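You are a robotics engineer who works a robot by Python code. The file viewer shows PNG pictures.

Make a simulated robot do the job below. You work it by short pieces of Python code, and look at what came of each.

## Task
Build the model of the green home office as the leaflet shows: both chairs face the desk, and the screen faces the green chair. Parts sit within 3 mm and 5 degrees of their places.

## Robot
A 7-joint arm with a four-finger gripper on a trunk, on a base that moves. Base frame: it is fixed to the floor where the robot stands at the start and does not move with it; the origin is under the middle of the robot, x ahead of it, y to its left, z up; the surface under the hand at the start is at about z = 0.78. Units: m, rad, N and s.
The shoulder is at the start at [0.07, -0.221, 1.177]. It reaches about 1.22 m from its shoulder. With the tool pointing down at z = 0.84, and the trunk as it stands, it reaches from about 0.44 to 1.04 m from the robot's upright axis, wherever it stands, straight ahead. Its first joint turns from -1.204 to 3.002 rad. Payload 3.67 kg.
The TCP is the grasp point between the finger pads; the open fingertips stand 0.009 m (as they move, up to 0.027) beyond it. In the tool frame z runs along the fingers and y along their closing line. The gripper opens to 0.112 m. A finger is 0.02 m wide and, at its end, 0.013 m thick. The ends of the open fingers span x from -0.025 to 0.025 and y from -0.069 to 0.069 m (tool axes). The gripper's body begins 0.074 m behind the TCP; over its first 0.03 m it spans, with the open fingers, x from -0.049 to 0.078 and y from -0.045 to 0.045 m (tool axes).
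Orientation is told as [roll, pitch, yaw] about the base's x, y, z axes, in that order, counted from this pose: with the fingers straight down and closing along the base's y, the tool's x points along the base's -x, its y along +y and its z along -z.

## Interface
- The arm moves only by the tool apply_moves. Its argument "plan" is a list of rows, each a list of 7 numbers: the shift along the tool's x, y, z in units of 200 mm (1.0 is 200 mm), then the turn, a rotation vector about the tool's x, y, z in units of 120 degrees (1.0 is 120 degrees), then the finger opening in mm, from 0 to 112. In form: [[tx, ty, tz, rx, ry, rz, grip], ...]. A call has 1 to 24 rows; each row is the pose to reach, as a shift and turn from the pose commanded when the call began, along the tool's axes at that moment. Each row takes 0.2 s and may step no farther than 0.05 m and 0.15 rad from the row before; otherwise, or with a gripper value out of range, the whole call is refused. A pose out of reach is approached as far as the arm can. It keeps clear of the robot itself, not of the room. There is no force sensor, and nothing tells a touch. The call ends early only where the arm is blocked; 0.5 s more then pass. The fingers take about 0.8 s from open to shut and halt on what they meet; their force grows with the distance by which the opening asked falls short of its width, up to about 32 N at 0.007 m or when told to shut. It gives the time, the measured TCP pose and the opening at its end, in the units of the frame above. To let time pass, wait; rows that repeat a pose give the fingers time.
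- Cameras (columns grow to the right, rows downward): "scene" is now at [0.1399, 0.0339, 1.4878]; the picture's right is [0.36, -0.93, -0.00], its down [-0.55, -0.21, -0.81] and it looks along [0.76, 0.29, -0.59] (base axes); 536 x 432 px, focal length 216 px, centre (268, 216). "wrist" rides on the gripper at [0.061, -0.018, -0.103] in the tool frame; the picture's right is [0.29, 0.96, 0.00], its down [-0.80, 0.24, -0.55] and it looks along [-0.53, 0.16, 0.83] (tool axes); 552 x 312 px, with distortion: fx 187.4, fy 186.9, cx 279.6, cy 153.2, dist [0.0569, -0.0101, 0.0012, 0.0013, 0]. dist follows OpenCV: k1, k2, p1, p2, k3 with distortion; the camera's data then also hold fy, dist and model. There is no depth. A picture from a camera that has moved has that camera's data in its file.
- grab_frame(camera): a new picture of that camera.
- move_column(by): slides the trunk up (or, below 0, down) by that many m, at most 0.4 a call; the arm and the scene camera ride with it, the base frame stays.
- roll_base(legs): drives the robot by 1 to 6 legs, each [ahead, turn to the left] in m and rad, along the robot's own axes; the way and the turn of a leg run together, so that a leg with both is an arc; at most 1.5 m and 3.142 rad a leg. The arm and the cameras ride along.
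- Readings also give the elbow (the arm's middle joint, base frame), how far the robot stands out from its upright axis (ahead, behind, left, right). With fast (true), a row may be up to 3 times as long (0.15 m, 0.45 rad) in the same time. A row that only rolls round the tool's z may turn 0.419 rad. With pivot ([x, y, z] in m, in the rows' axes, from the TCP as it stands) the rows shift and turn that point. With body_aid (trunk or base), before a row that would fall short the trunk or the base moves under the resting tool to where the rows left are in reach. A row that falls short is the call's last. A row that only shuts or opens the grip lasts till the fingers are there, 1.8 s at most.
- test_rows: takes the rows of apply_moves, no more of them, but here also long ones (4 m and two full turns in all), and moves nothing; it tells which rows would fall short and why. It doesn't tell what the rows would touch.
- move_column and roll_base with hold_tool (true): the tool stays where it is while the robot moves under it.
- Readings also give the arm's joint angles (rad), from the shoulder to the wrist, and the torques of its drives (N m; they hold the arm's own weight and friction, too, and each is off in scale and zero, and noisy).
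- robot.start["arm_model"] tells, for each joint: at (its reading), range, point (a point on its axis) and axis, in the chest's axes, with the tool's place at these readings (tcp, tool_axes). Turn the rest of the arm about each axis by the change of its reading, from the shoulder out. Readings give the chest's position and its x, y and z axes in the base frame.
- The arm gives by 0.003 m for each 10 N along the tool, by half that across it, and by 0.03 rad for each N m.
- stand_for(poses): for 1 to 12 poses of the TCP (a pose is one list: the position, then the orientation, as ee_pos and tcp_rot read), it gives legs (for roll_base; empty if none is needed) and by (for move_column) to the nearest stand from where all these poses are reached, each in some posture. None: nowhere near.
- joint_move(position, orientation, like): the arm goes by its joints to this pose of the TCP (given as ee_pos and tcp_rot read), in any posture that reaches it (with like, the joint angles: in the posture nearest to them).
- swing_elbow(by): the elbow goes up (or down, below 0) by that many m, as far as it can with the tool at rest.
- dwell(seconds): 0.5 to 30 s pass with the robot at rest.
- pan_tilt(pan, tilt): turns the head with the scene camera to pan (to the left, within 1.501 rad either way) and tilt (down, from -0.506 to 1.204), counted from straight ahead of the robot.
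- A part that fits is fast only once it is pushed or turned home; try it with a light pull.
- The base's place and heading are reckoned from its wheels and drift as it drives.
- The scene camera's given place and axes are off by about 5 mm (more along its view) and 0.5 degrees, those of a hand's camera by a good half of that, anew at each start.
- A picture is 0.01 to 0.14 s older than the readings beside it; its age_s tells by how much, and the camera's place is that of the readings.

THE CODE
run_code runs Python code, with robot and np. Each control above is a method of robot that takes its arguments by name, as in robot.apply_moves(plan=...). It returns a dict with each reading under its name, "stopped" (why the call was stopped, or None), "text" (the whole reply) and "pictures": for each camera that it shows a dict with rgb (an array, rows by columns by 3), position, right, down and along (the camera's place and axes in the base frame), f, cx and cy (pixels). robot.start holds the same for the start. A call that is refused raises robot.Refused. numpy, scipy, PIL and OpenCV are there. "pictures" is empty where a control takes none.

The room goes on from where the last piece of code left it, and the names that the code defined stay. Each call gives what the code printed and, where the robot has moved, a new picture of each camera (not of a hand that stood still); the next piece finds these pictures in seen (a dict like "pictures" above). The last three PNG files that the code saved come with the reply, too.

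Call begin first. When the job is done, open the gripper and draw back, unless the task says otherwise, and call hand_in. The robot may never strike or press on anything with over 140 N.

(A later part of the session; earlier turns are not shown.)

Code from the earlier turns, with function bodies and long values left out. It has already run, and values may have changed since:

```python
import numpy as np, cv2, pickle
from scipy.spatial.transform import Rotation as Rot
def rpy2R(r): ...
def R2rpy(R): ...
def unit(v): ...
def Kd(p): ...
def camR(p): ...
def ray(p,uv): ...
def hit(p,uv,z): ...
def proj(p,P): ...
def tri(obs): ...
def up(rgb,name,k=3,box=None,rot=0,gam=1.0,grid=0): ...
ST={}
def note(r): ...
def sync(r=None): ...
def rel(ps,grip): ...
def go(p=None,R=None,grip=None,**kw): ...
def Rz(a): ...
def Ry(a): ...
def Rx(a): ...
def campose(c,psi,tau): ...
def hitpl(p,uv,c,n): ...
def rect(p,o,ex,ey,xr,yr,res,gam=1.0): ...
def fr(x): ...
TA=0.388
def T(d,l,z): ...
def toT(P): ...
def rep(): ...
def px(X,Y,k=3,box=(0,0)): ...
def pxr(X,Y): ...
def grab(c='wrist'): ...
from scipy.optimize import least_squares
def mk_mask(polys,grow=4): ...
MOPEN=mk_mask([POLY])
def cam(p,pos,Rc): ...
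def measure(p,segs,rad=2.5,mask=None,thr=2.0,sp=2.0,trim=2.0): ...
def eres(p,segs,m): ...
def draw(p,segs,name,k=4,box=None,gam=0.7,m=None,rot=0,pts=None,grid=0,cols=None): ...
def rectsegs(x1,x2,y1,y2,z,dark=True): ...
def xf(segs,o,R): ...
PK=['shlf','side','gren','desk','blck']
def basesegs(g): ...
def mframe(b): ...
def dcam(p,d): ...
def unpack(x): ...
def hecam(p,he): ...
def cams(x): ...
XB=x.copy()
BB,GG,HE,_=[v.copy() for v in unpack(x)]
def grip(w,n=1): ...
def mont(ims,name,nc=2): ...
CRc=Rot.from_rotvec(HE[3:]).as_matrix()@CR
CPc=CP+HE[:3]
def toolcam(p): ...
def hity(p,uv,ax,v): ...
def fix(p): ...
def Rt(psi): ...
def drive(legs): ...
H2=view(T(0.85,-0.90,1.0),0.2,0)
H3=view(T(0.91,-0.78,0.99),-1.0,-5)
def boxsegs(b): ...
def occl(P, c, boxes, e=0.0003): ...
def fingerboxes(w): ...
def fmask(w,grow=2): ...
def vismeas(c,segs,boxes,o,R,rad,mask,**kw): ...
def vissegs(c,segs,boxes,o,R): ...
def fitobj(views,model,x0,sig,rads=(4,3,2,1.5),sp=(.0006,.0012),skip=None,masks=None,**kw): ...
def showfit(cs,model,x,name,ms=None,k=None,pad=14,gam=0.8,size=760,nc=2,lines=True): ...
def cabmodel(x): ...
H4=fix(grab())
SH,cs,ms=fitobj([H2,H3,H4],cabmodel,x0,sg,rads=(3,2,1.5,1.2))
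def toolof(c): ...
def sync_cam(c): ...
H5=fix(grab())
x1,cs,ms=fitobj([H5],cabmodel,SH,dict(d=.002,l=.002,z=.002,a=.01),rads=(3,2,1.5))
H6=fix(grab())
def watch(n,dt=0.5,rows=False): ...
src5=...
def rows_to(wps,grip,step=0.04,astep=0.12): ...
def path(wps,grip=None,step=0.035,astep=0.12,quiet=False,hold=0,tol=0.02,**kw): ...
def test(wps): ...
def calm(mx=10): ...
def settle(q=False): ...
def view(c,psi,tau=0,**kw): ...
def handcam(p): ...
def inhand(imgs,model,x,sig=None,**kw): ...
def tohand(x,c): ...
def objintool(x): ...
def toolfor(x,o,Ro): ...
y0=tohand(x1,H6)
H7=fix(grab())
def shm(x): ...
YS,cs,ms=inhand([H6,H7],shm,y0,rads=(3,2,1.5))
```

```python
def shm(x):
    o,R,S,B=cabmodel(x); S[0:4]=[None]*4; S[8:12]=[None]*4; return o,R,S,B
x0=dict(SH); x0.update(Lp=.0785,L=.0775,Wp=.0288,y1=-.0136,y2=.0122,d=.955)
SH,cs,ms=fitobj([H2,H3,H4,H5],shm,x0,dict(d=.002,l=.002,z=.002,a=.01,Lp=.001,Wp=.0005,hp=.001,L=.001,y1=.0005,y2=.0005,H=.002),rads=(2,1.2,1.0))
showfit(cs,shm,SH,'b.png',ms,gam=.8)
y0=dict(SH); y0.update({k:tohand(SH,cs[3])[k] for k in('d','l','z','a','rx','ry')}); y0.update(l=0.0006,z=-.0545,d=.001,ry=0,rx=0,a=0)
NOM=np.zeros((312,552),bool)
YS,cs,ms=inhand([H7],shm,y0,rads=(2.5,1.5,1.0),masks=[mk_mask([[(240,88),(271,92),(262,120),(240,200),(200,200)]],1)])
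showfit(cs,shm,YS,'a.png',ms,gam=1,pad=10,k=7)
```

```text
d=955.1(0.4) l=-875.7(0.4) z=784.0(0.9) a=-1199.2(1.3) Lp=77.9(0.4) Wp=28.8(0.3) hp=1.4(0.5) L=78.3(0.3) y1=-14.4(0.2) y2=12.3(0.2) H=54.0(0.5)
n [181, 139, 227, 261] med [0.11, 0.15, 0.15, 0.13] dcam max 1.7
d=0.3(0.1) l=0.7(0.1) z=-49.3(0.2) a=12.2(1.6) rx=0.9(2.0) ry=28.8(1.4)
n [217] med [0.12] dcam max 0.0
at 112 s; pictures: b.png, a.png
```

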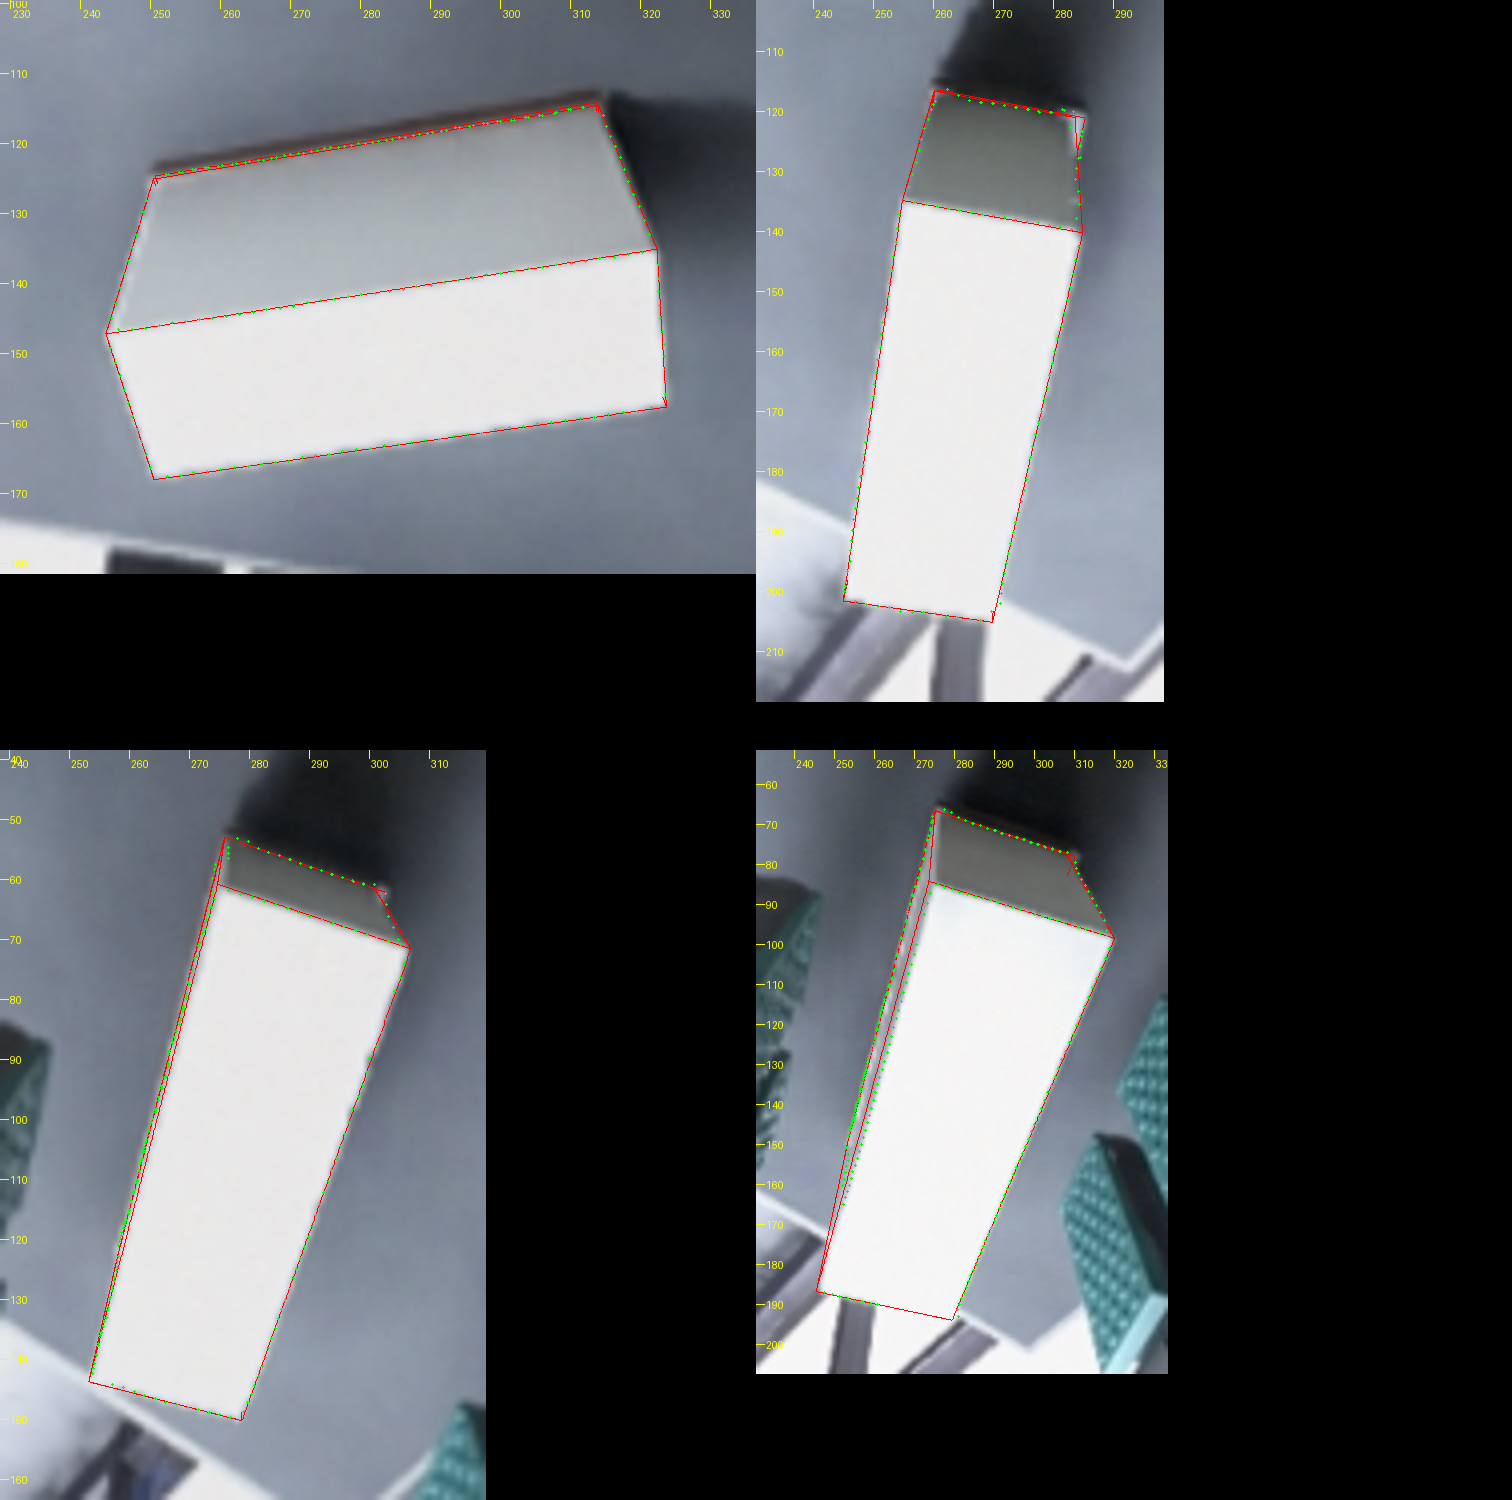

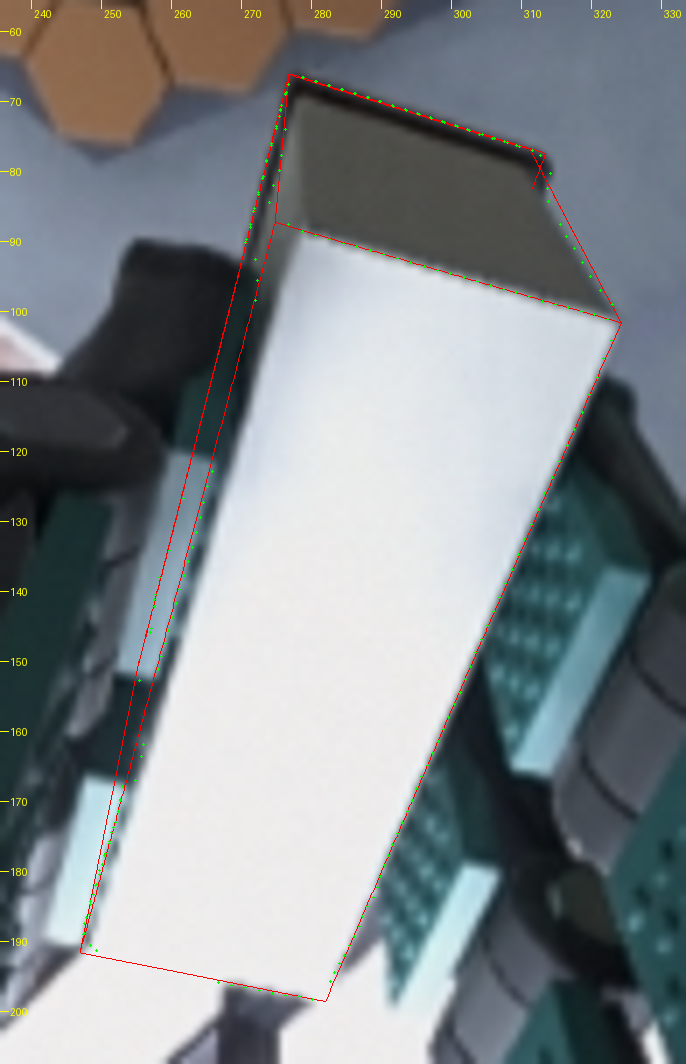

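```python
tc=toolcam(H7)
for n,uv,z in [('topNL',(278.8,88.5),-.0035),('topNR',(323.7,101.7),-.0035),('topFL',(248,191.5),-.0035),('topFR',(282,198.5),-.0035),('topL',(264.3,131),-.0035),('topL2',(252,177),-.0035),('bodyNL',(278.2,69.5),.0495),('bodyNR',(310.7,80),.0495),('plateNL',(277.7,66.2),.0545),('plateNR',(313.2,77.4),.0545),('plateTR',(314.4,79.3),.0495),('plateL',(270.4,90),.0545)]:
    print(n,np.round(hity(tc,np.array(uv),2,z)*1000,1))
```

```text
topNL [ 36.5 -12.   -3.5]
topNR [36.7 13.1 -3.5]
topFL [-40.9 -12.6  -3.5]
topFR [-40.8  13.5  -3.5]
topL [ 10.7 -13.2  -3.5]
topL2 [-26.4 -12.7  -3.5]
bodyNL [ 36.3 -12.5  49.5]
bodyNR [36.3 13.6 49.5]
plateNL [ 37.6 -13.3  54.5]
plateNR [37.8 15.9 54.5]
plateTR [37.6 16.2 49.5]
plateL [ 18.9 -14.   54.5]
at 112 s; pictures: none, as the robot has not moved
```

```python
YS=dict(d=.0022,l=.00125,z=-.0545,a=0,rx=0,ry=0,Lp=.0796,Wp=.0298,hp=.005,L=.0774,y1=-.0139,y2=.0121,H=.058)
wps=[(T(0.78,-0.80,1.22),Rt(-0.6)),(T(0.76,-0.70,1.22),Rt(0.8))]
test(wps); path(wps); calm()
drive([[1.12,0]]); calm(); sync()
wps=[(T(0.86,0.46,1.15),Rt(1.57)),(T(0.90,0.47,1.0),Rt(1.57))]
test(wps)
```

```text
every row is in reach
t 118.6 T [ 0.7582 -0.7022  1.2208] err [-1.8 -2.2  0.8] rpy [-0.002, -0.002, 1.184] rerr [ 0.001 -0.003 -0.004] w 0.0258 elbT [ 0.47 -0.76  1.83] q [ 2.71  0.14 -0.98  2.27  0.53 -0.57 -0.66]
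stopped None robotT [0.1594 0.0734 0.    ] 1.576
t 125.9 T [0.7657 0.4424 1.2212] err [0. 0. 0.] rpy [-0.004, -0.004, 1.207] rerr [0. 0. 0.] w 0.0258 elbT [0.48 0.37 1.83] q [ 2.71  0.14 -0.98  2.27  0.52 -0.57 -0.66]
every row is in reach
at 128 s; pictures: scene, wrist
```

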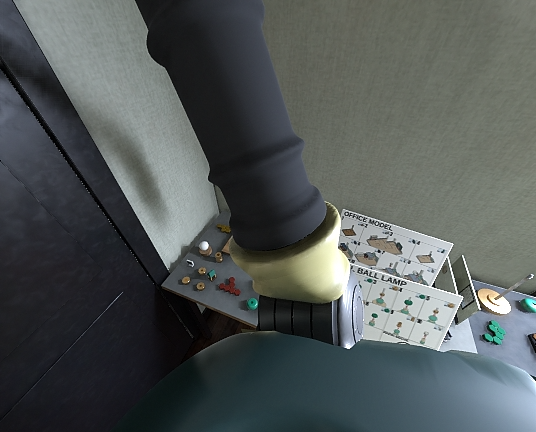

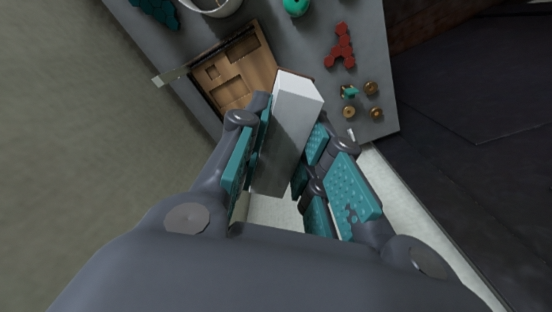

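```python
path([(T(0.86,0.48,1.15),Rt(1.57)),(T(0.89,0.45,1.04),Rt(1.57))]); settle()
P1=fix(grab())
BS=dict(d=BB[0],l=BB[1],z=BB[2],a=BB[3])
def basemodel(x):
    o,R=mframe([x['d'],x['l'],x['z'],x['a']]); return o,R,basesegs(GG),[]
o,R,S,_=basemodel(BS); draw(P1,xf(S,o,R),'a.png',3,grid=20)
```

```text
t 132.6 T [0.8897 0.4507 1.0378] err [-0.3  0.7 -2.2] rpy [0.006, -0.002, 1.955] rerr [-0.     0.006 -0.003] w 0.0178 elbT [0.72 0.37 1.7 ] q [ 2.6   0.66 -0.86  1.99  0.16 -0.34 -1.18]
t 136.7 T [0.8897 0.4507 1.0378] err [-0.3  0.7 -2.2] rpy [0.006, -0.002, 1.955] rerr [-0.     0.006 -0.003] w 0.0178 elbT [0.72 0.37 1.7 ] q [ 2.6   0.66 -0.86  1.99  0.16 -0.34 -1.18]
at 137 s; pictures: scene, wrist, a.png
```

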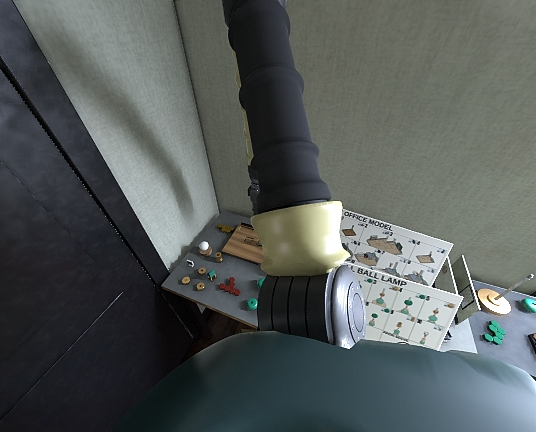

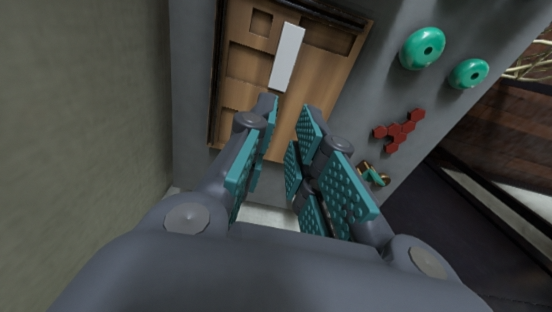

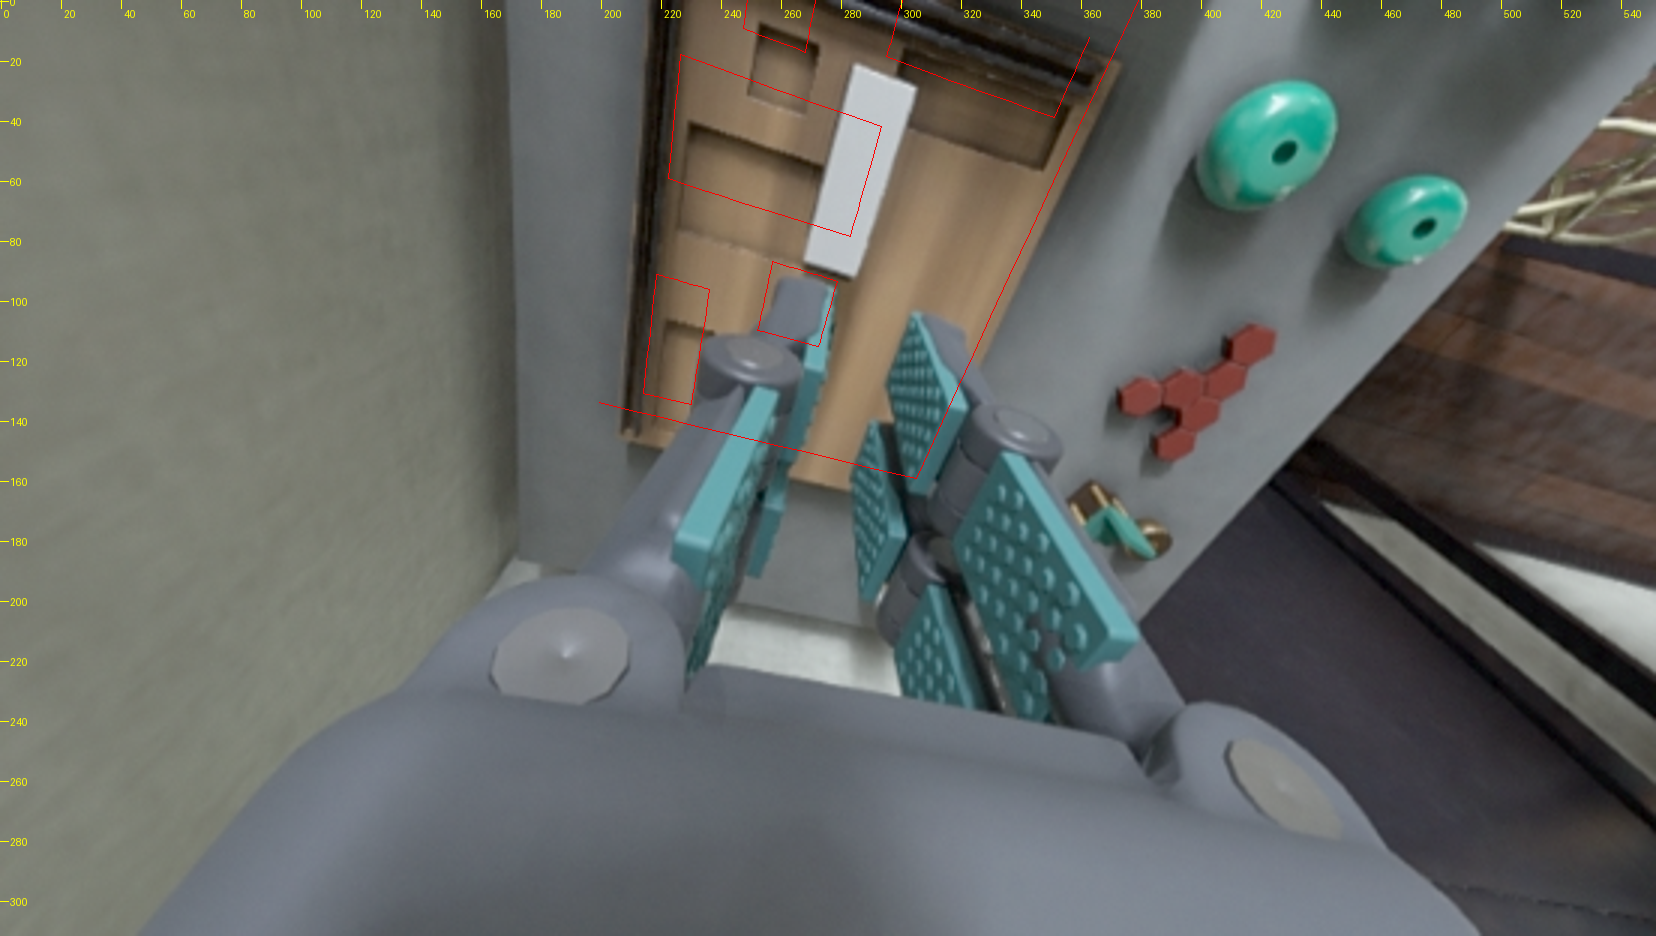

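```python
grip(112); calm()
P2=fix(grab())
P3=view(T(0.74,0.46,1.0),0.1,0)
up(P2,'a.png',3,gam=.7,grid=20); up(P3,'b.png',3,gam=.7,grid=20)
```

```text
grip 112 -> 0.1117 None
t 146.2 T [0.8018 0.4679 0.8971] err [-1.5  2.   0.1] rpy [-0.002, 0.0, 0.199] rerr [-0.002 -0.     0.004] w 0.1117 elbT [0.73 0.46 1.6 ] q [ 2.26  0.7  -0.59  2.03  1.03 -0.1  -0.14]
at 146 s; pictures: scene, wrist, a.png, b.png
```

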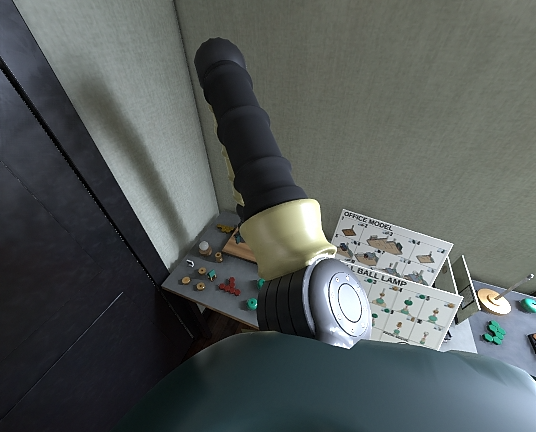

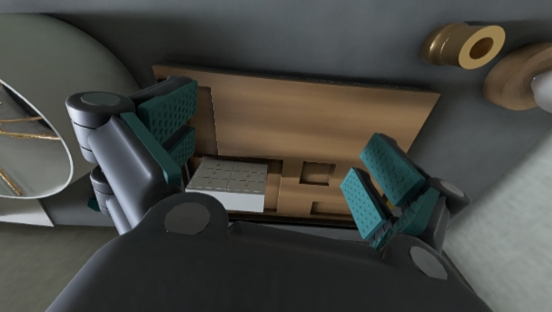

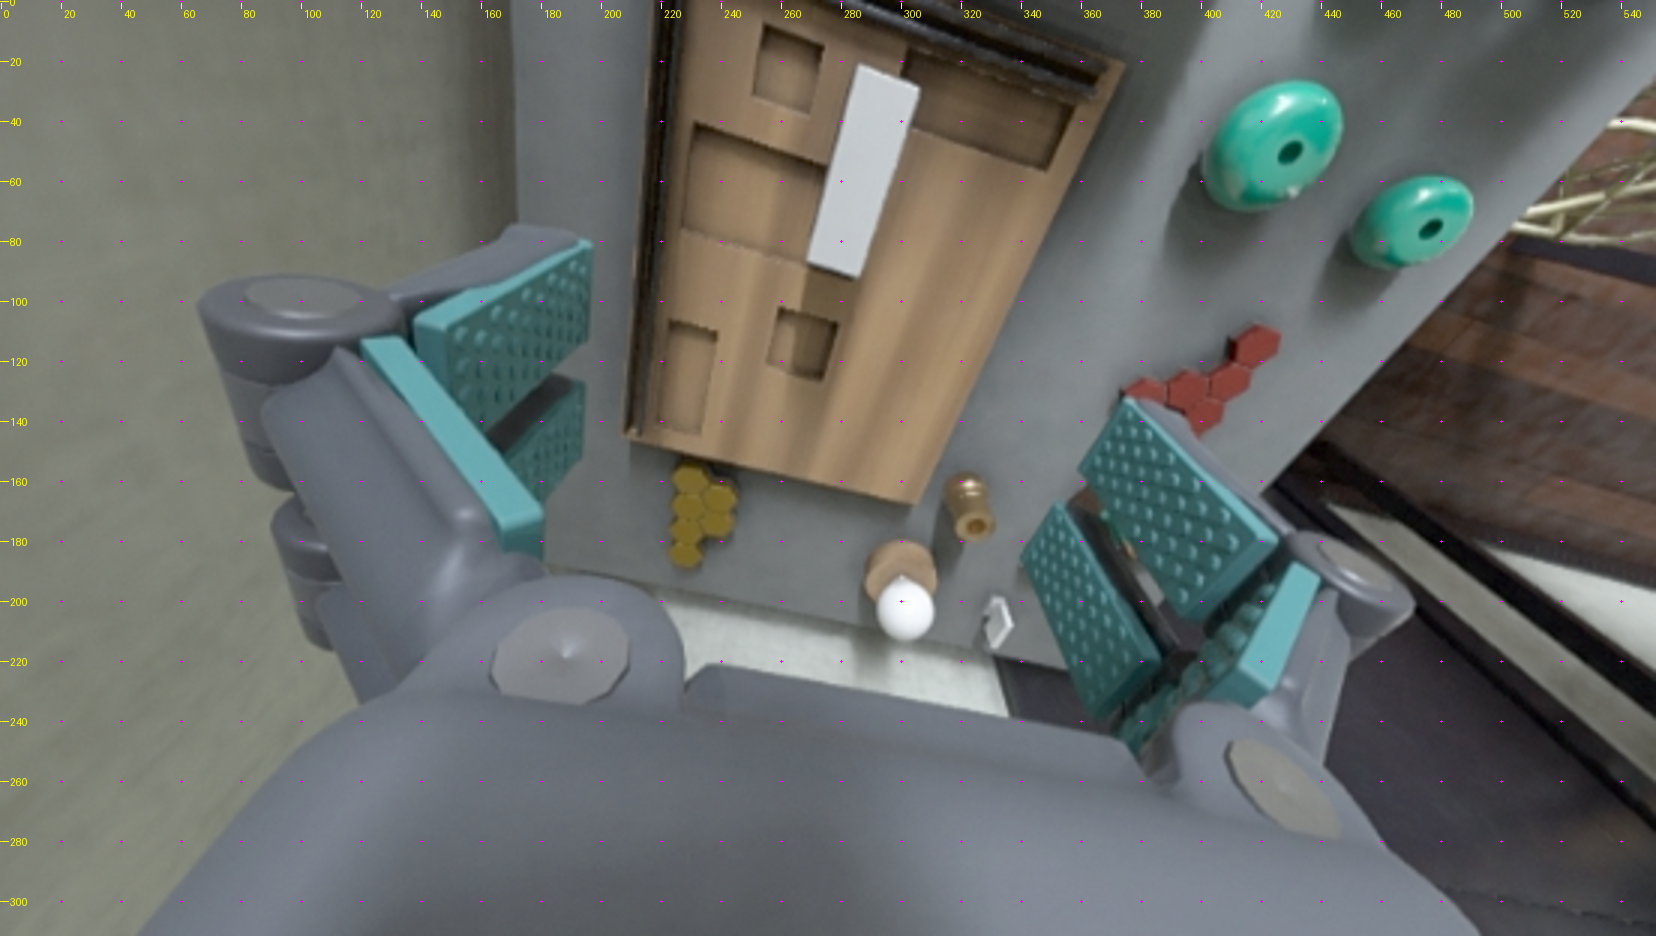

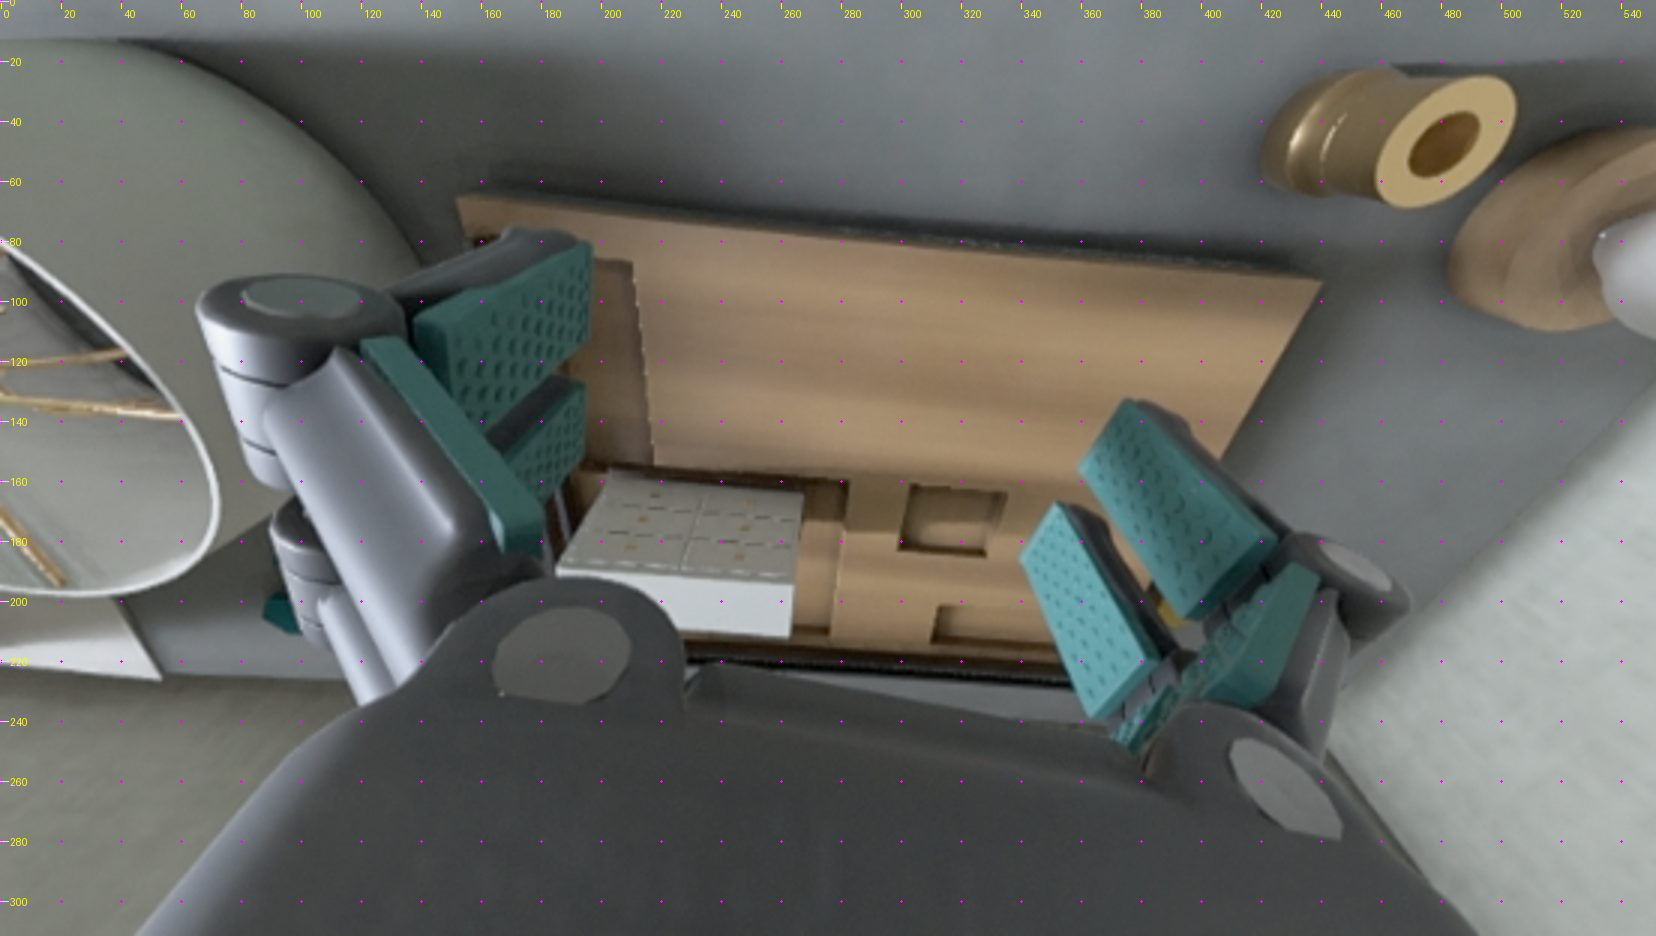

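```python
def initbase(FL,FR):
    FL=toT(FL);FR=toT(FR); v=FR-FL; print('width',np.linalg.norm(v)); return dict(d=FL[0],l=FL[1],z=BB[2],a=np.arctan2(v[1],v[0])+np.pi/2)
b0=initbase(hit(P2,px(917,504),BB[2]),hit(P2,px(1126,63),BB[2])); print(b0)
mk=[MOPEN|mk_mask([[px(850,50),px(930,80),px(865,290),px(795,265)]]),MOPEN|mk_mask([[px(600,455),px(812,480),px(800,645),px(540,620)]])]
BS,cs,ms=fitobj([P2,P3],basemodel,b0,dict(d=.005,l=.005,z=.002,a=.02),masks=mk)
P2c,P3c=cs
for a,b_ in [((858,277),(794,584)),((808,261),(792,638)),((920,88),(556,574))]:
    P,e=tri([(P2c,px(*a)),(P3c,px(*b_))]); print(toT(P),e)
print([np.round(toT(hit(P2c,px(*a),BS['z']+.058)),4) for a in [(858,277),(808,261),(859,64),(920,88)]])
```

```text
width 0.2792167143446843
{'d': np.float64(0.7784007917073344), 'l': np.float64(0.6254316699654516), 'z': np.float64(0.8042425765740848), 'a': np.float64(0.005487061095707624)}
d=777.8(0.5) l=627.1(0.5) z=804.2(0.4) a=7.9(1.0)
n [350, 321] med [0.09, 0.12] dcam max 0.8
[0.8792 0.4608 0.8626] [array([ 0.1, -0.2]), array([0.3, 0.1])]
[0.9046 0.4609 0.8641] [array([-0.2,  0.3]), array([-0.4, -0.2])]
[0.8784 0.3833 0.8655] [array([-0.3,  0.4]), array([-0.5, -0.2])]
[array([0.8792, 0.4613, 0.8622]), array([0.9044, 0.4609, 0.8622]), array([0.9039, 0.3823, 0.8622]), array([0.8778, 0.3828, 0.8622])]
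at 146 s; pictures: none, as the robot has not moved
```

```python
x=XB; VC=cams(XB); oB,RB=mframe(BB)
def toM(P,o=None,R=None):
    if o is None: o,R=mframe([BS['d'],BS['l'],BS['z'],BS['a']])
    return (np.array(P)-o)@R
def fromM(X,Y,Z):
    o,R=mframe([BS['d'],BS['l'],BS['z'],BS['a']]); return o+R@[X,Y,Z]
def mcam(c,o,R): return cam(c,R.T@(c['position']-o),R.T@camR(c))
VM=[mcam(c,oB,RB) for c in VC]+[mcam(c,*mframe([BS['d'],BS['l'],BS['z'],BS['a']])) for c in (P2c,P3c)]
rim=[(VM[1],px(*u)) for u in [(133,330),(240,232),(395,280),(180,245),(185,430),(280,503)]]+[(VM[0],pxr(*u)) for u in [(1385,900),(1500,772),(1656,825),(1420,805)]]+[(VM[8],px(*u)) for u in [(10,245),(130,355),(217,500),(180,578),(60,595)]]
f=least_squares(lambda v:[np.linalg.norm(hit(c,u,v[2])[:2]-v[:2])-v[3] for c,u in rim],[.38,.05,.08,.075]); print('shade',f.x,np.abs(f.fun).max())
mont([draw(VM[3],[],None,7,(110,60,230,140),gam=.55,grid=10),draw(VM[3],[],None,7,(250,10,350,90),gam=.55,grid=10),draw(VM[2],[],None,7,(340,60,410,130),gam=.55,grid=10),draw(VM[2],[],None,7,(230,150,330,235),gam=.55,grid=10)],'a.png')
mont([draw(VM[7],[],None,7,(195,0,260,110),gam=.55,grid=10),draw(VM[7],[],None,7,(280,0,385,60),gam=.55,grid=10),draw(VM[4],[],None,7,(240,170,330,230),gam=.55,grid=10),draw(VM[6],[],None,7,(185,160,285,225),gam=.55,grid=10)],'b.png')
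```

```text
shade [0.3816 0.0437 0.07   0.0655] 0.0016820984139020723
at 146 s; pictures: a.png, b.png
```

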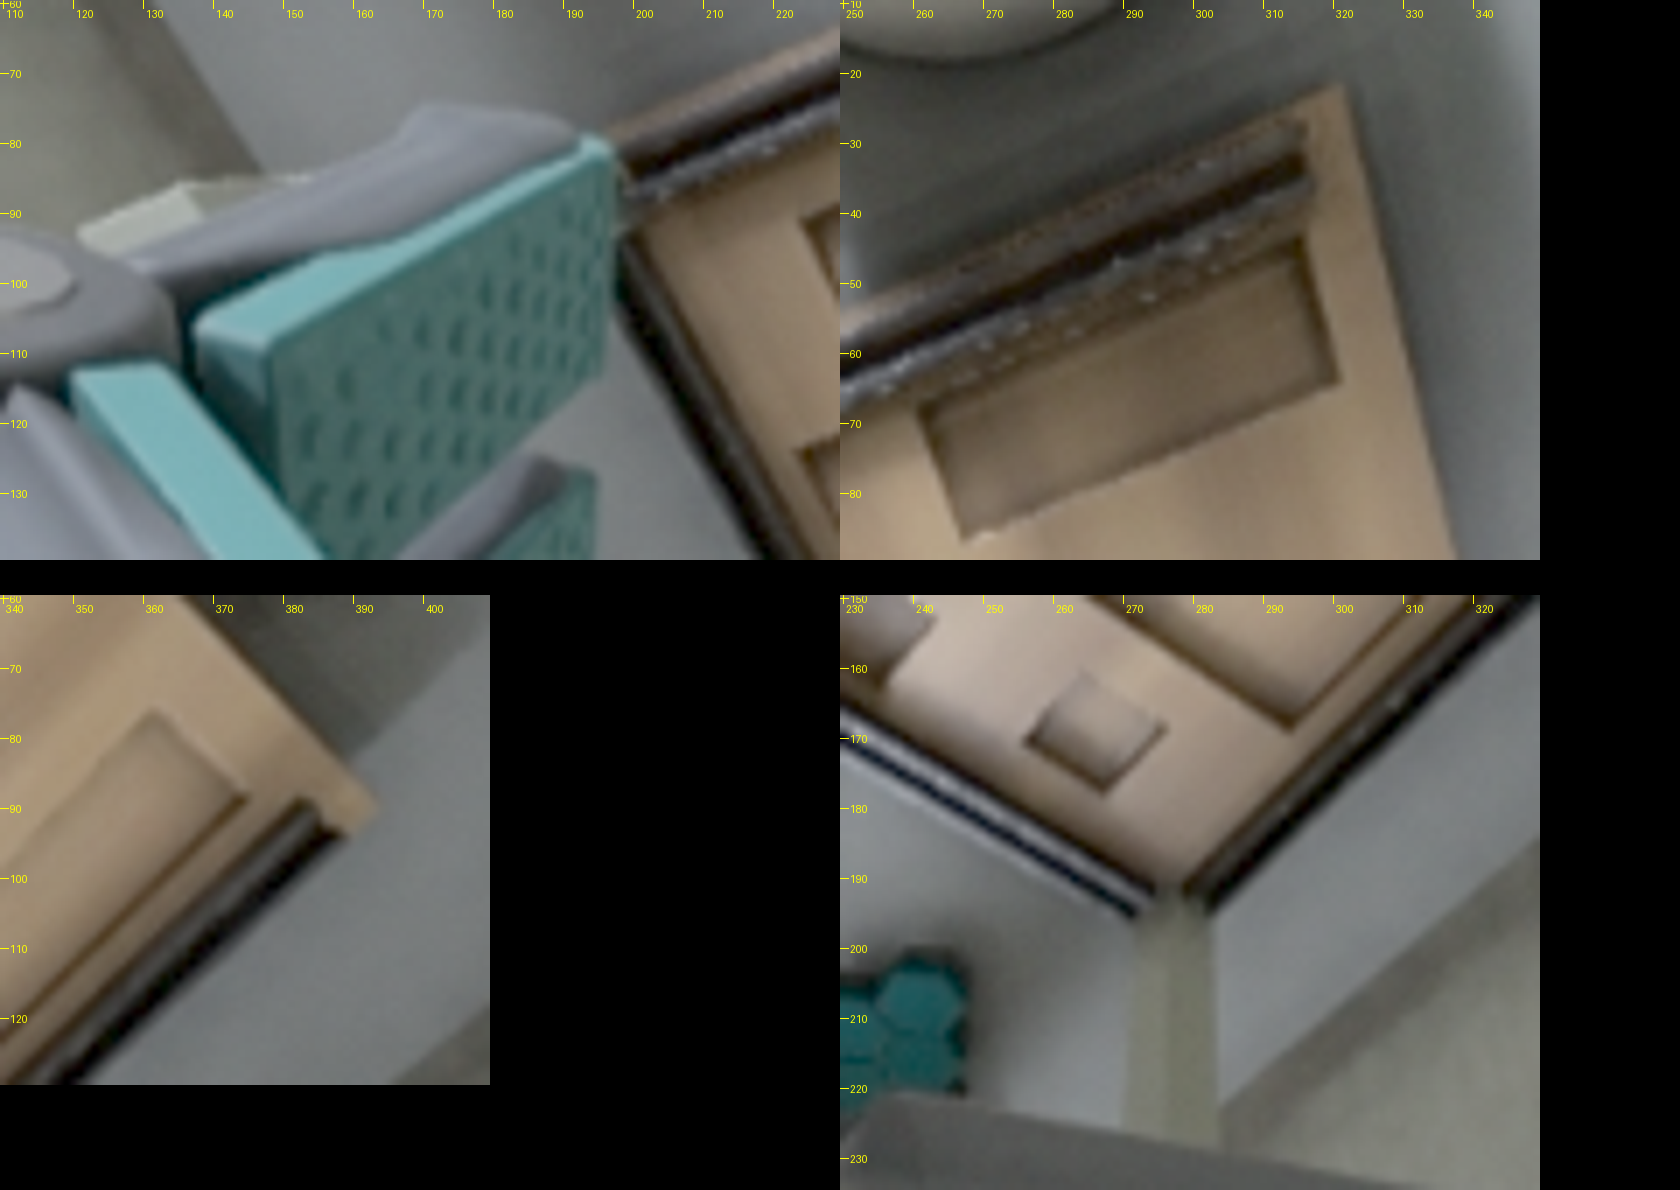

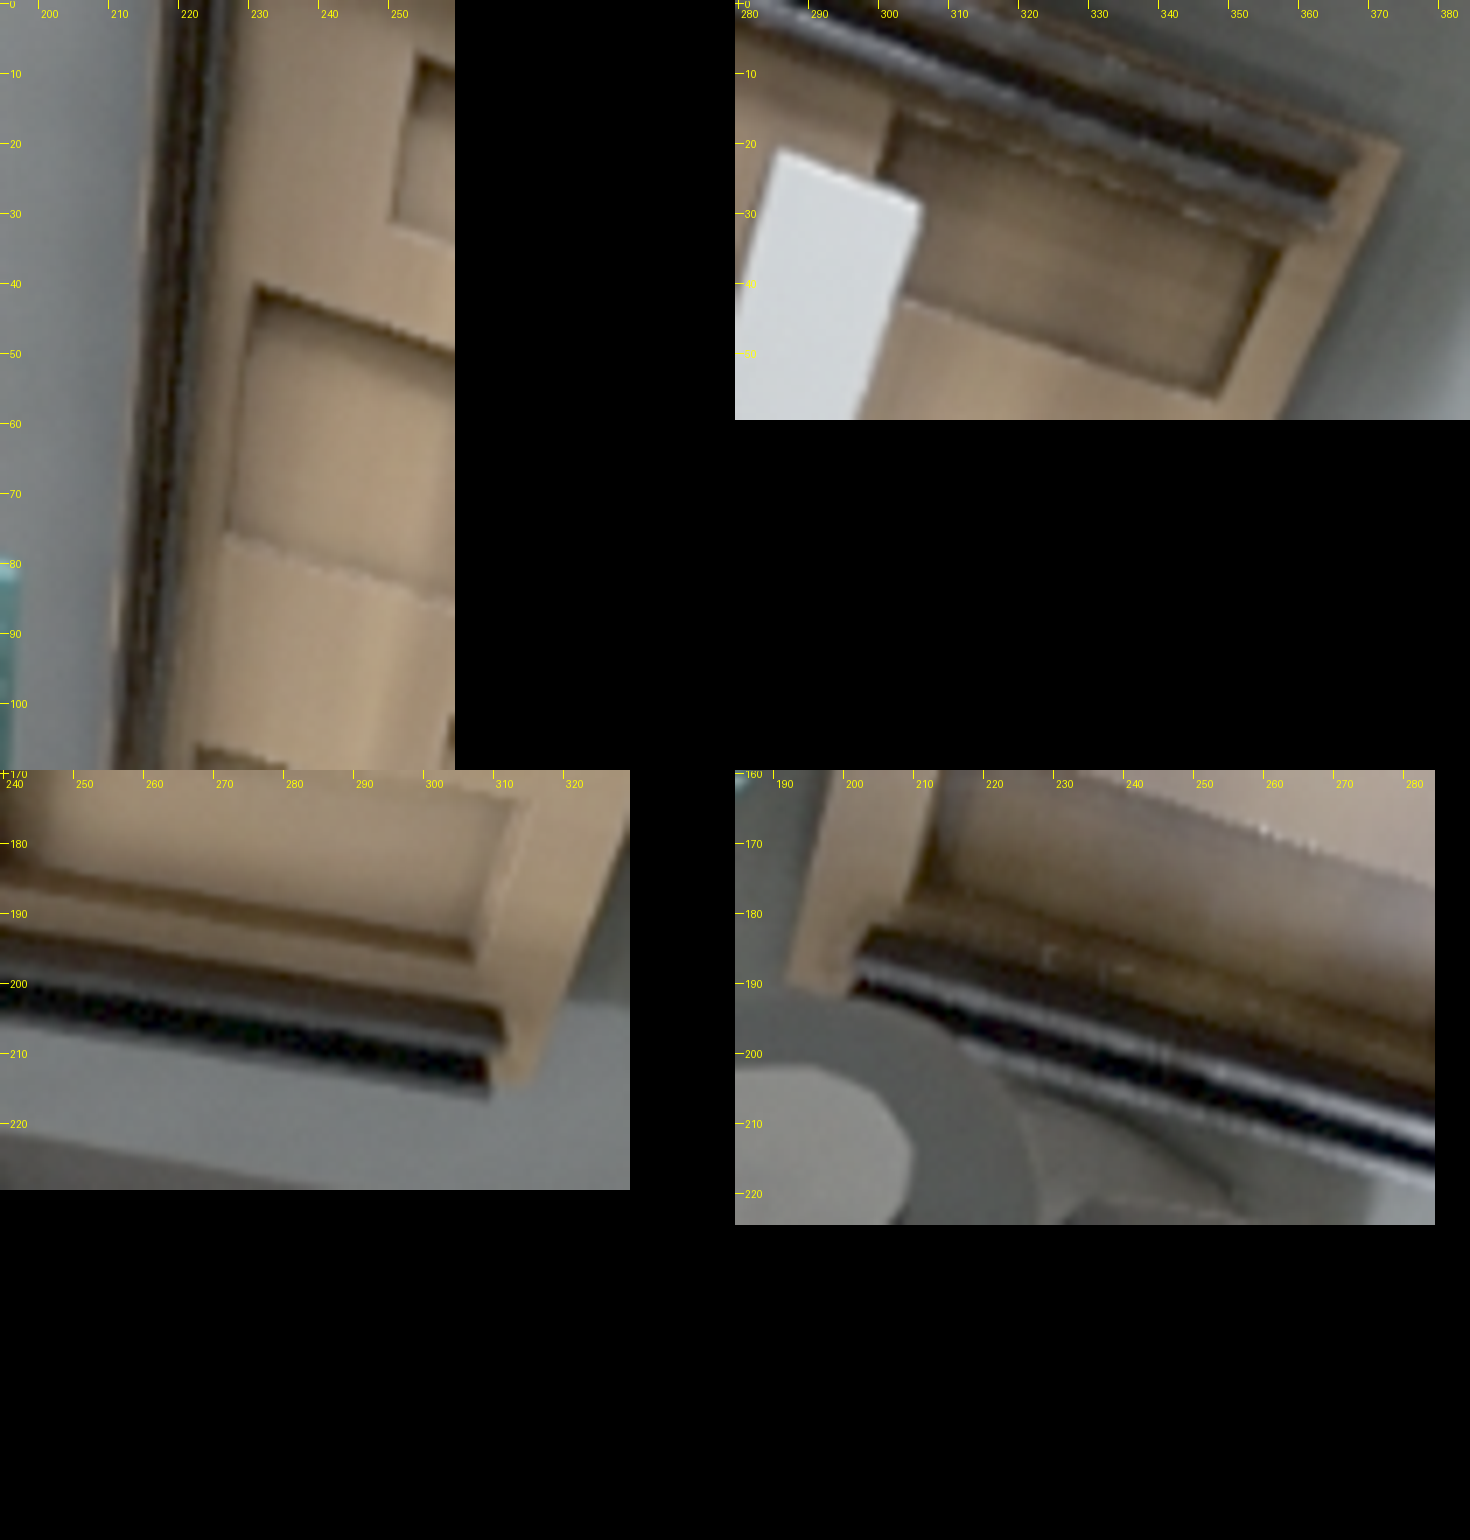

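```python
go(ST['cp']+[0,0,0.06])
go(T(0.8913,0.4218,0.93),Rt(1.56),grip=60); settle()
P4=fix(grab())
def topmodel(x):
    o,R,S,B=cabmodel(x); return o,R,S[12:16],B
x0=dict(YS); x0.update(d=.8903,l=.4218,z=.8045,a=1.56,L=.078,y1=-.014,y2=.0122)
X1,cs,ms=fitobj([P2c,P3c,P4],topmodel,x0,dict(d=.002,l=.002,z=.001,a=.02,L=.001,y1=.0005,rx=.02,ry=.02))
showfit(cs,topmodel,X1,'a.png',ms,pad=25)
```

```text
t 147.9 T [0.8014 0.4691 0.9546] err [-1.9  3.1 -2.4] rpy [0.0, 0.001, 0.191] rerr [-0.     0.001 -0.004] w 0.1117 elbT [0.68 0.47 1.64] q [ 2.33  0.58 -0.69  2.09  1.04 -0.21 -0.11]
t 153.0 T [0.8907 0.4224 0.9286] err [-0.6  0.6 -1.4] rpy [0.004, -0.001, 1.945] rerr [-0.001  0.004 -0.003] w 0.0599 elbT [0.78 0.37 1.62] q [ 2.48  0.83 -0.78  1.95  0.12 -0.18 -1.17]
t 157.0 T [0.8907 0.4224 0.9285] err [-0.6  0.6 -1.5] rpy [0.002, -0.001, 1.945] rerr [ 0.     0.002 -0.003] w 0.0599 elbT [0.78 0.37 1.62] q [ 2.48  0.83 -0.78  1.95  0.12 -0.18 -1.17]
d=890.1(0.7) l=421.5(0.6) z=805.1(0.6) a=1557.1(2.2) rx=2.4(8.3) ry=6.4(7.4) L=77.7(0.3) y1=-14.2(0.1)
n [86, 48, 108] med [0.07, 0.07, 0.07] dcam max 1.0
at 157 s; pictures: scene, wrist, a.png
```

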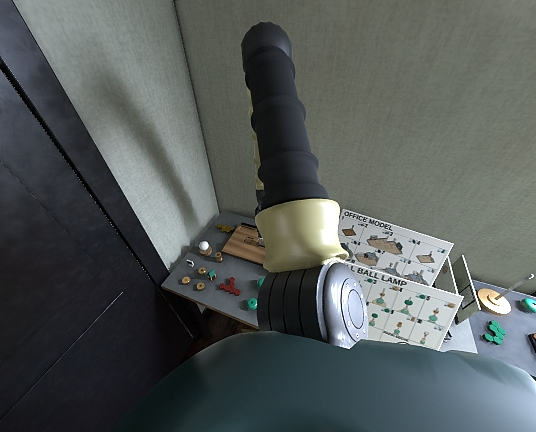

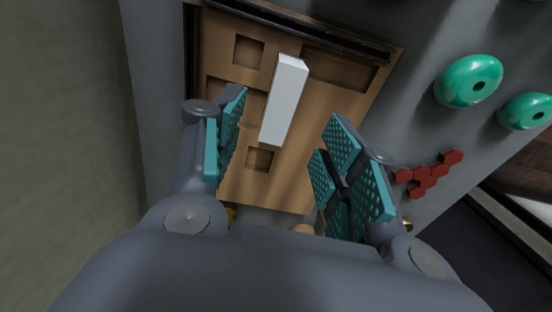

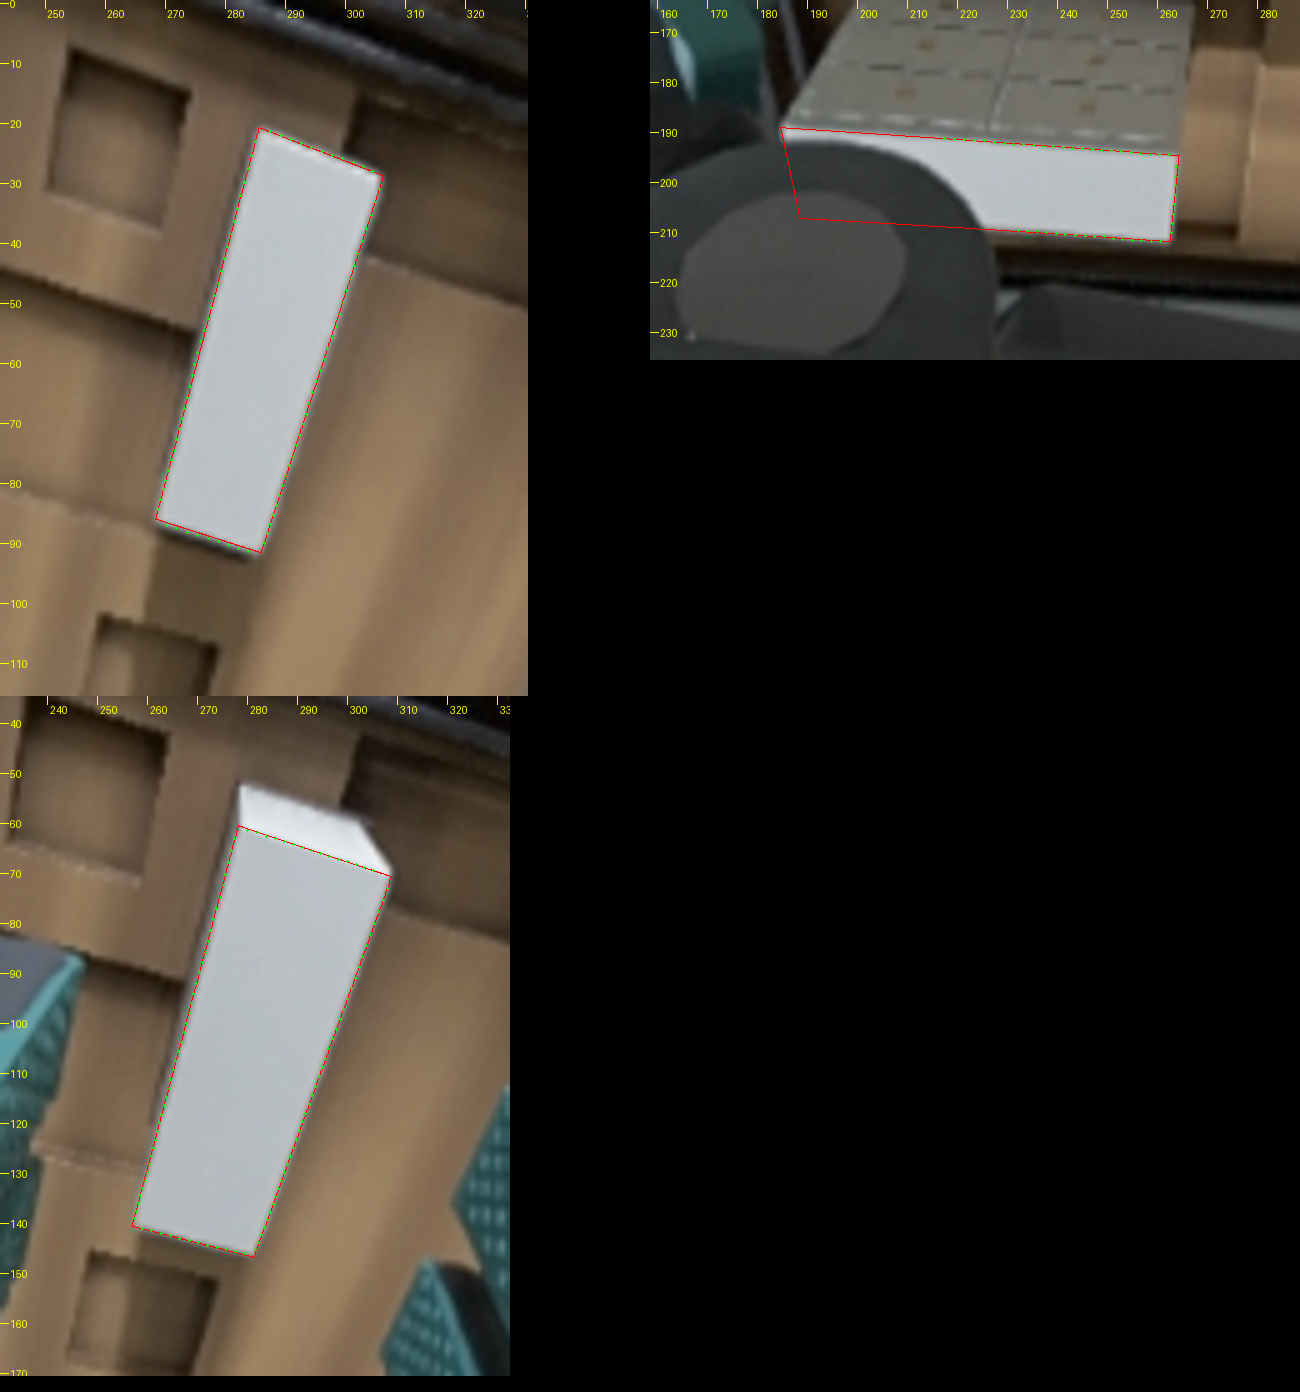

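```python
sync_cam(cs[2])
o,R,S,Bx=cabmodel(dict(X1,rx=0,ry=0))
tgt=o+R@[-0.002,-0.001,0.050]
go(tgt,Rt(X1['a']),step=0.02); settle()
P5=fix(grab())
X2,cs,ms=fitobj([P5],topmodel,dict(X1,rx=0,ry=0),dict(d=.002,l=.002,z=.002,a=.01),rads=(3,2,1.5))
y=tohand(X2,cs[0]); print({k:round(y[k]*1000,1) for k in('d','l','z','a','rx','ry')})
```

```text
resync mm [-0.4  1.1 -1.1] [ 0.0013  0.0014 -0.0028]
t 158.7 T [0.8927 0.4193 0.8545] err [ 1.6 -0.1 -0.6] rpy [0.004, -0.001, 1.945] rerr [-0.001  0.004 -0.   ] w 0.0599 elbT [0.81 0.38 1.55] q [ 2.32  0.93 -0.65  1.87  0.09 -0.11 -1.15]
t 164.8 T [0.8898 0.4196 0.8544] err [-1.3  0.2 -0.7] rpy [0.002, -0.001, 1.945] rerr [ 0.     0.002 -0.   ] w 0.0599 elbT [0.81 0.38 1.55] q [ 2.32  0.94 -0.65  1.87  0.09 -0.11 -1.15]
d=888.9(0.6) l=422.7(0.6) z=803.7(0.6) a=1555.2(1.9)
n [138] med [0.07] dcam max 0.2
{'d': np.float64(2.7), 'l': np.float64(1.1), 'z': np.float64(-50.7), 'a': np.float64(-1.5), 'rx': np.float64(-2.0), 'ry': np.float64(1.6)}
at 165 s; pictures: scene, wrist
```

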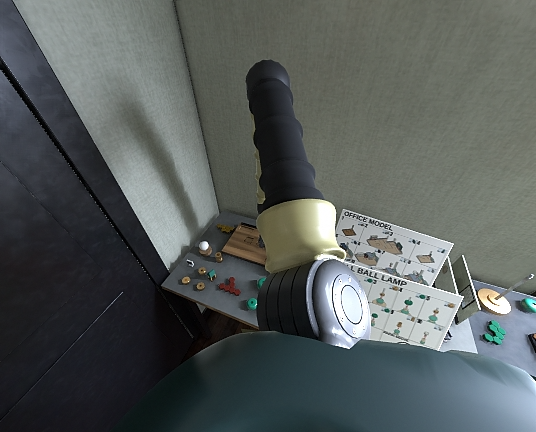

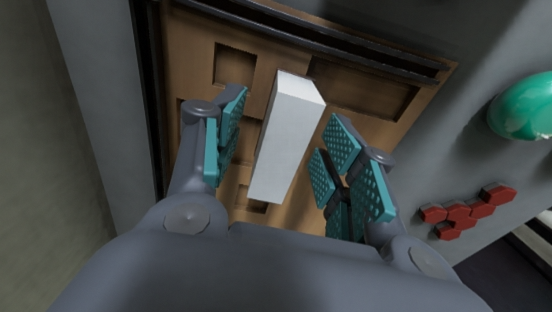

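```python
for w in (40,30,25,0): grip(w)
P6=fix(grab())
go(ST['cp']+[0,0,0.018],step=0.01)
def pk(n):
    g=GG[4*PK.index(n):4*PK.index(n)+4]; return (g[0]+g[1])/2,(g[2]+g[3])/2
YS.update(d=.0027,l=.0011,z=-.0507)
cx,cy=pk('shlf')
p,R=toolfor(YS,fromM(cx,cy,0.015),Rz(TA+BS['a']+np.pi/2))
go(p,R,step=0.02); settle()
P7=fix(grab())
draw(P7,xf(basesegs(GG),*mframe([BS[k] for k in 'dlza'])),'a.png',4,(130,0,460,230),grid=20)
```

```text
grip 40 -> 0.0401 None
grip 30 -> 0.0298 None
grip 25 -> 0.026 None
grip 0 -> 0.026 None
t 169.3 T [0.8906 0.4199 0.8729] err [-0.5  0.4 -0.2] rpy [0.0, -0.003, 1.947] rerr [0.003 0.001 0.002] w 0.026 elbT [0.81 0.38 1.57] q [ 2.37  0.92 -0.69  1.9   0.09 -0.12 -1.15]
t 172.4 T [0.9613 0.5705 0.869 ] err [-0.8  0.2 -0.9] rpy [0.001, 0.002, 1.971] rerr [-0.002  0.     0.004] w 0.026 elbT [0.77 0.46 1.52] q [ 2.1   0.81 -0.49  1.53  0.21 -0.41 -1.11]
t 176.5 T [0.9615 0.5705 0.869 ] err [-0.6  0.2 -0.9] rpy [0.001, 0.002, 1.971] rerr [-0.002  0.     0.004] w 0.026 elbT [0.77 0.46 1.52] q [ 2.1   0.81 -0.49  1.53  0.21 -0.41 -1.11]
at 177 s; pictures: scene, wrist, a.png
```

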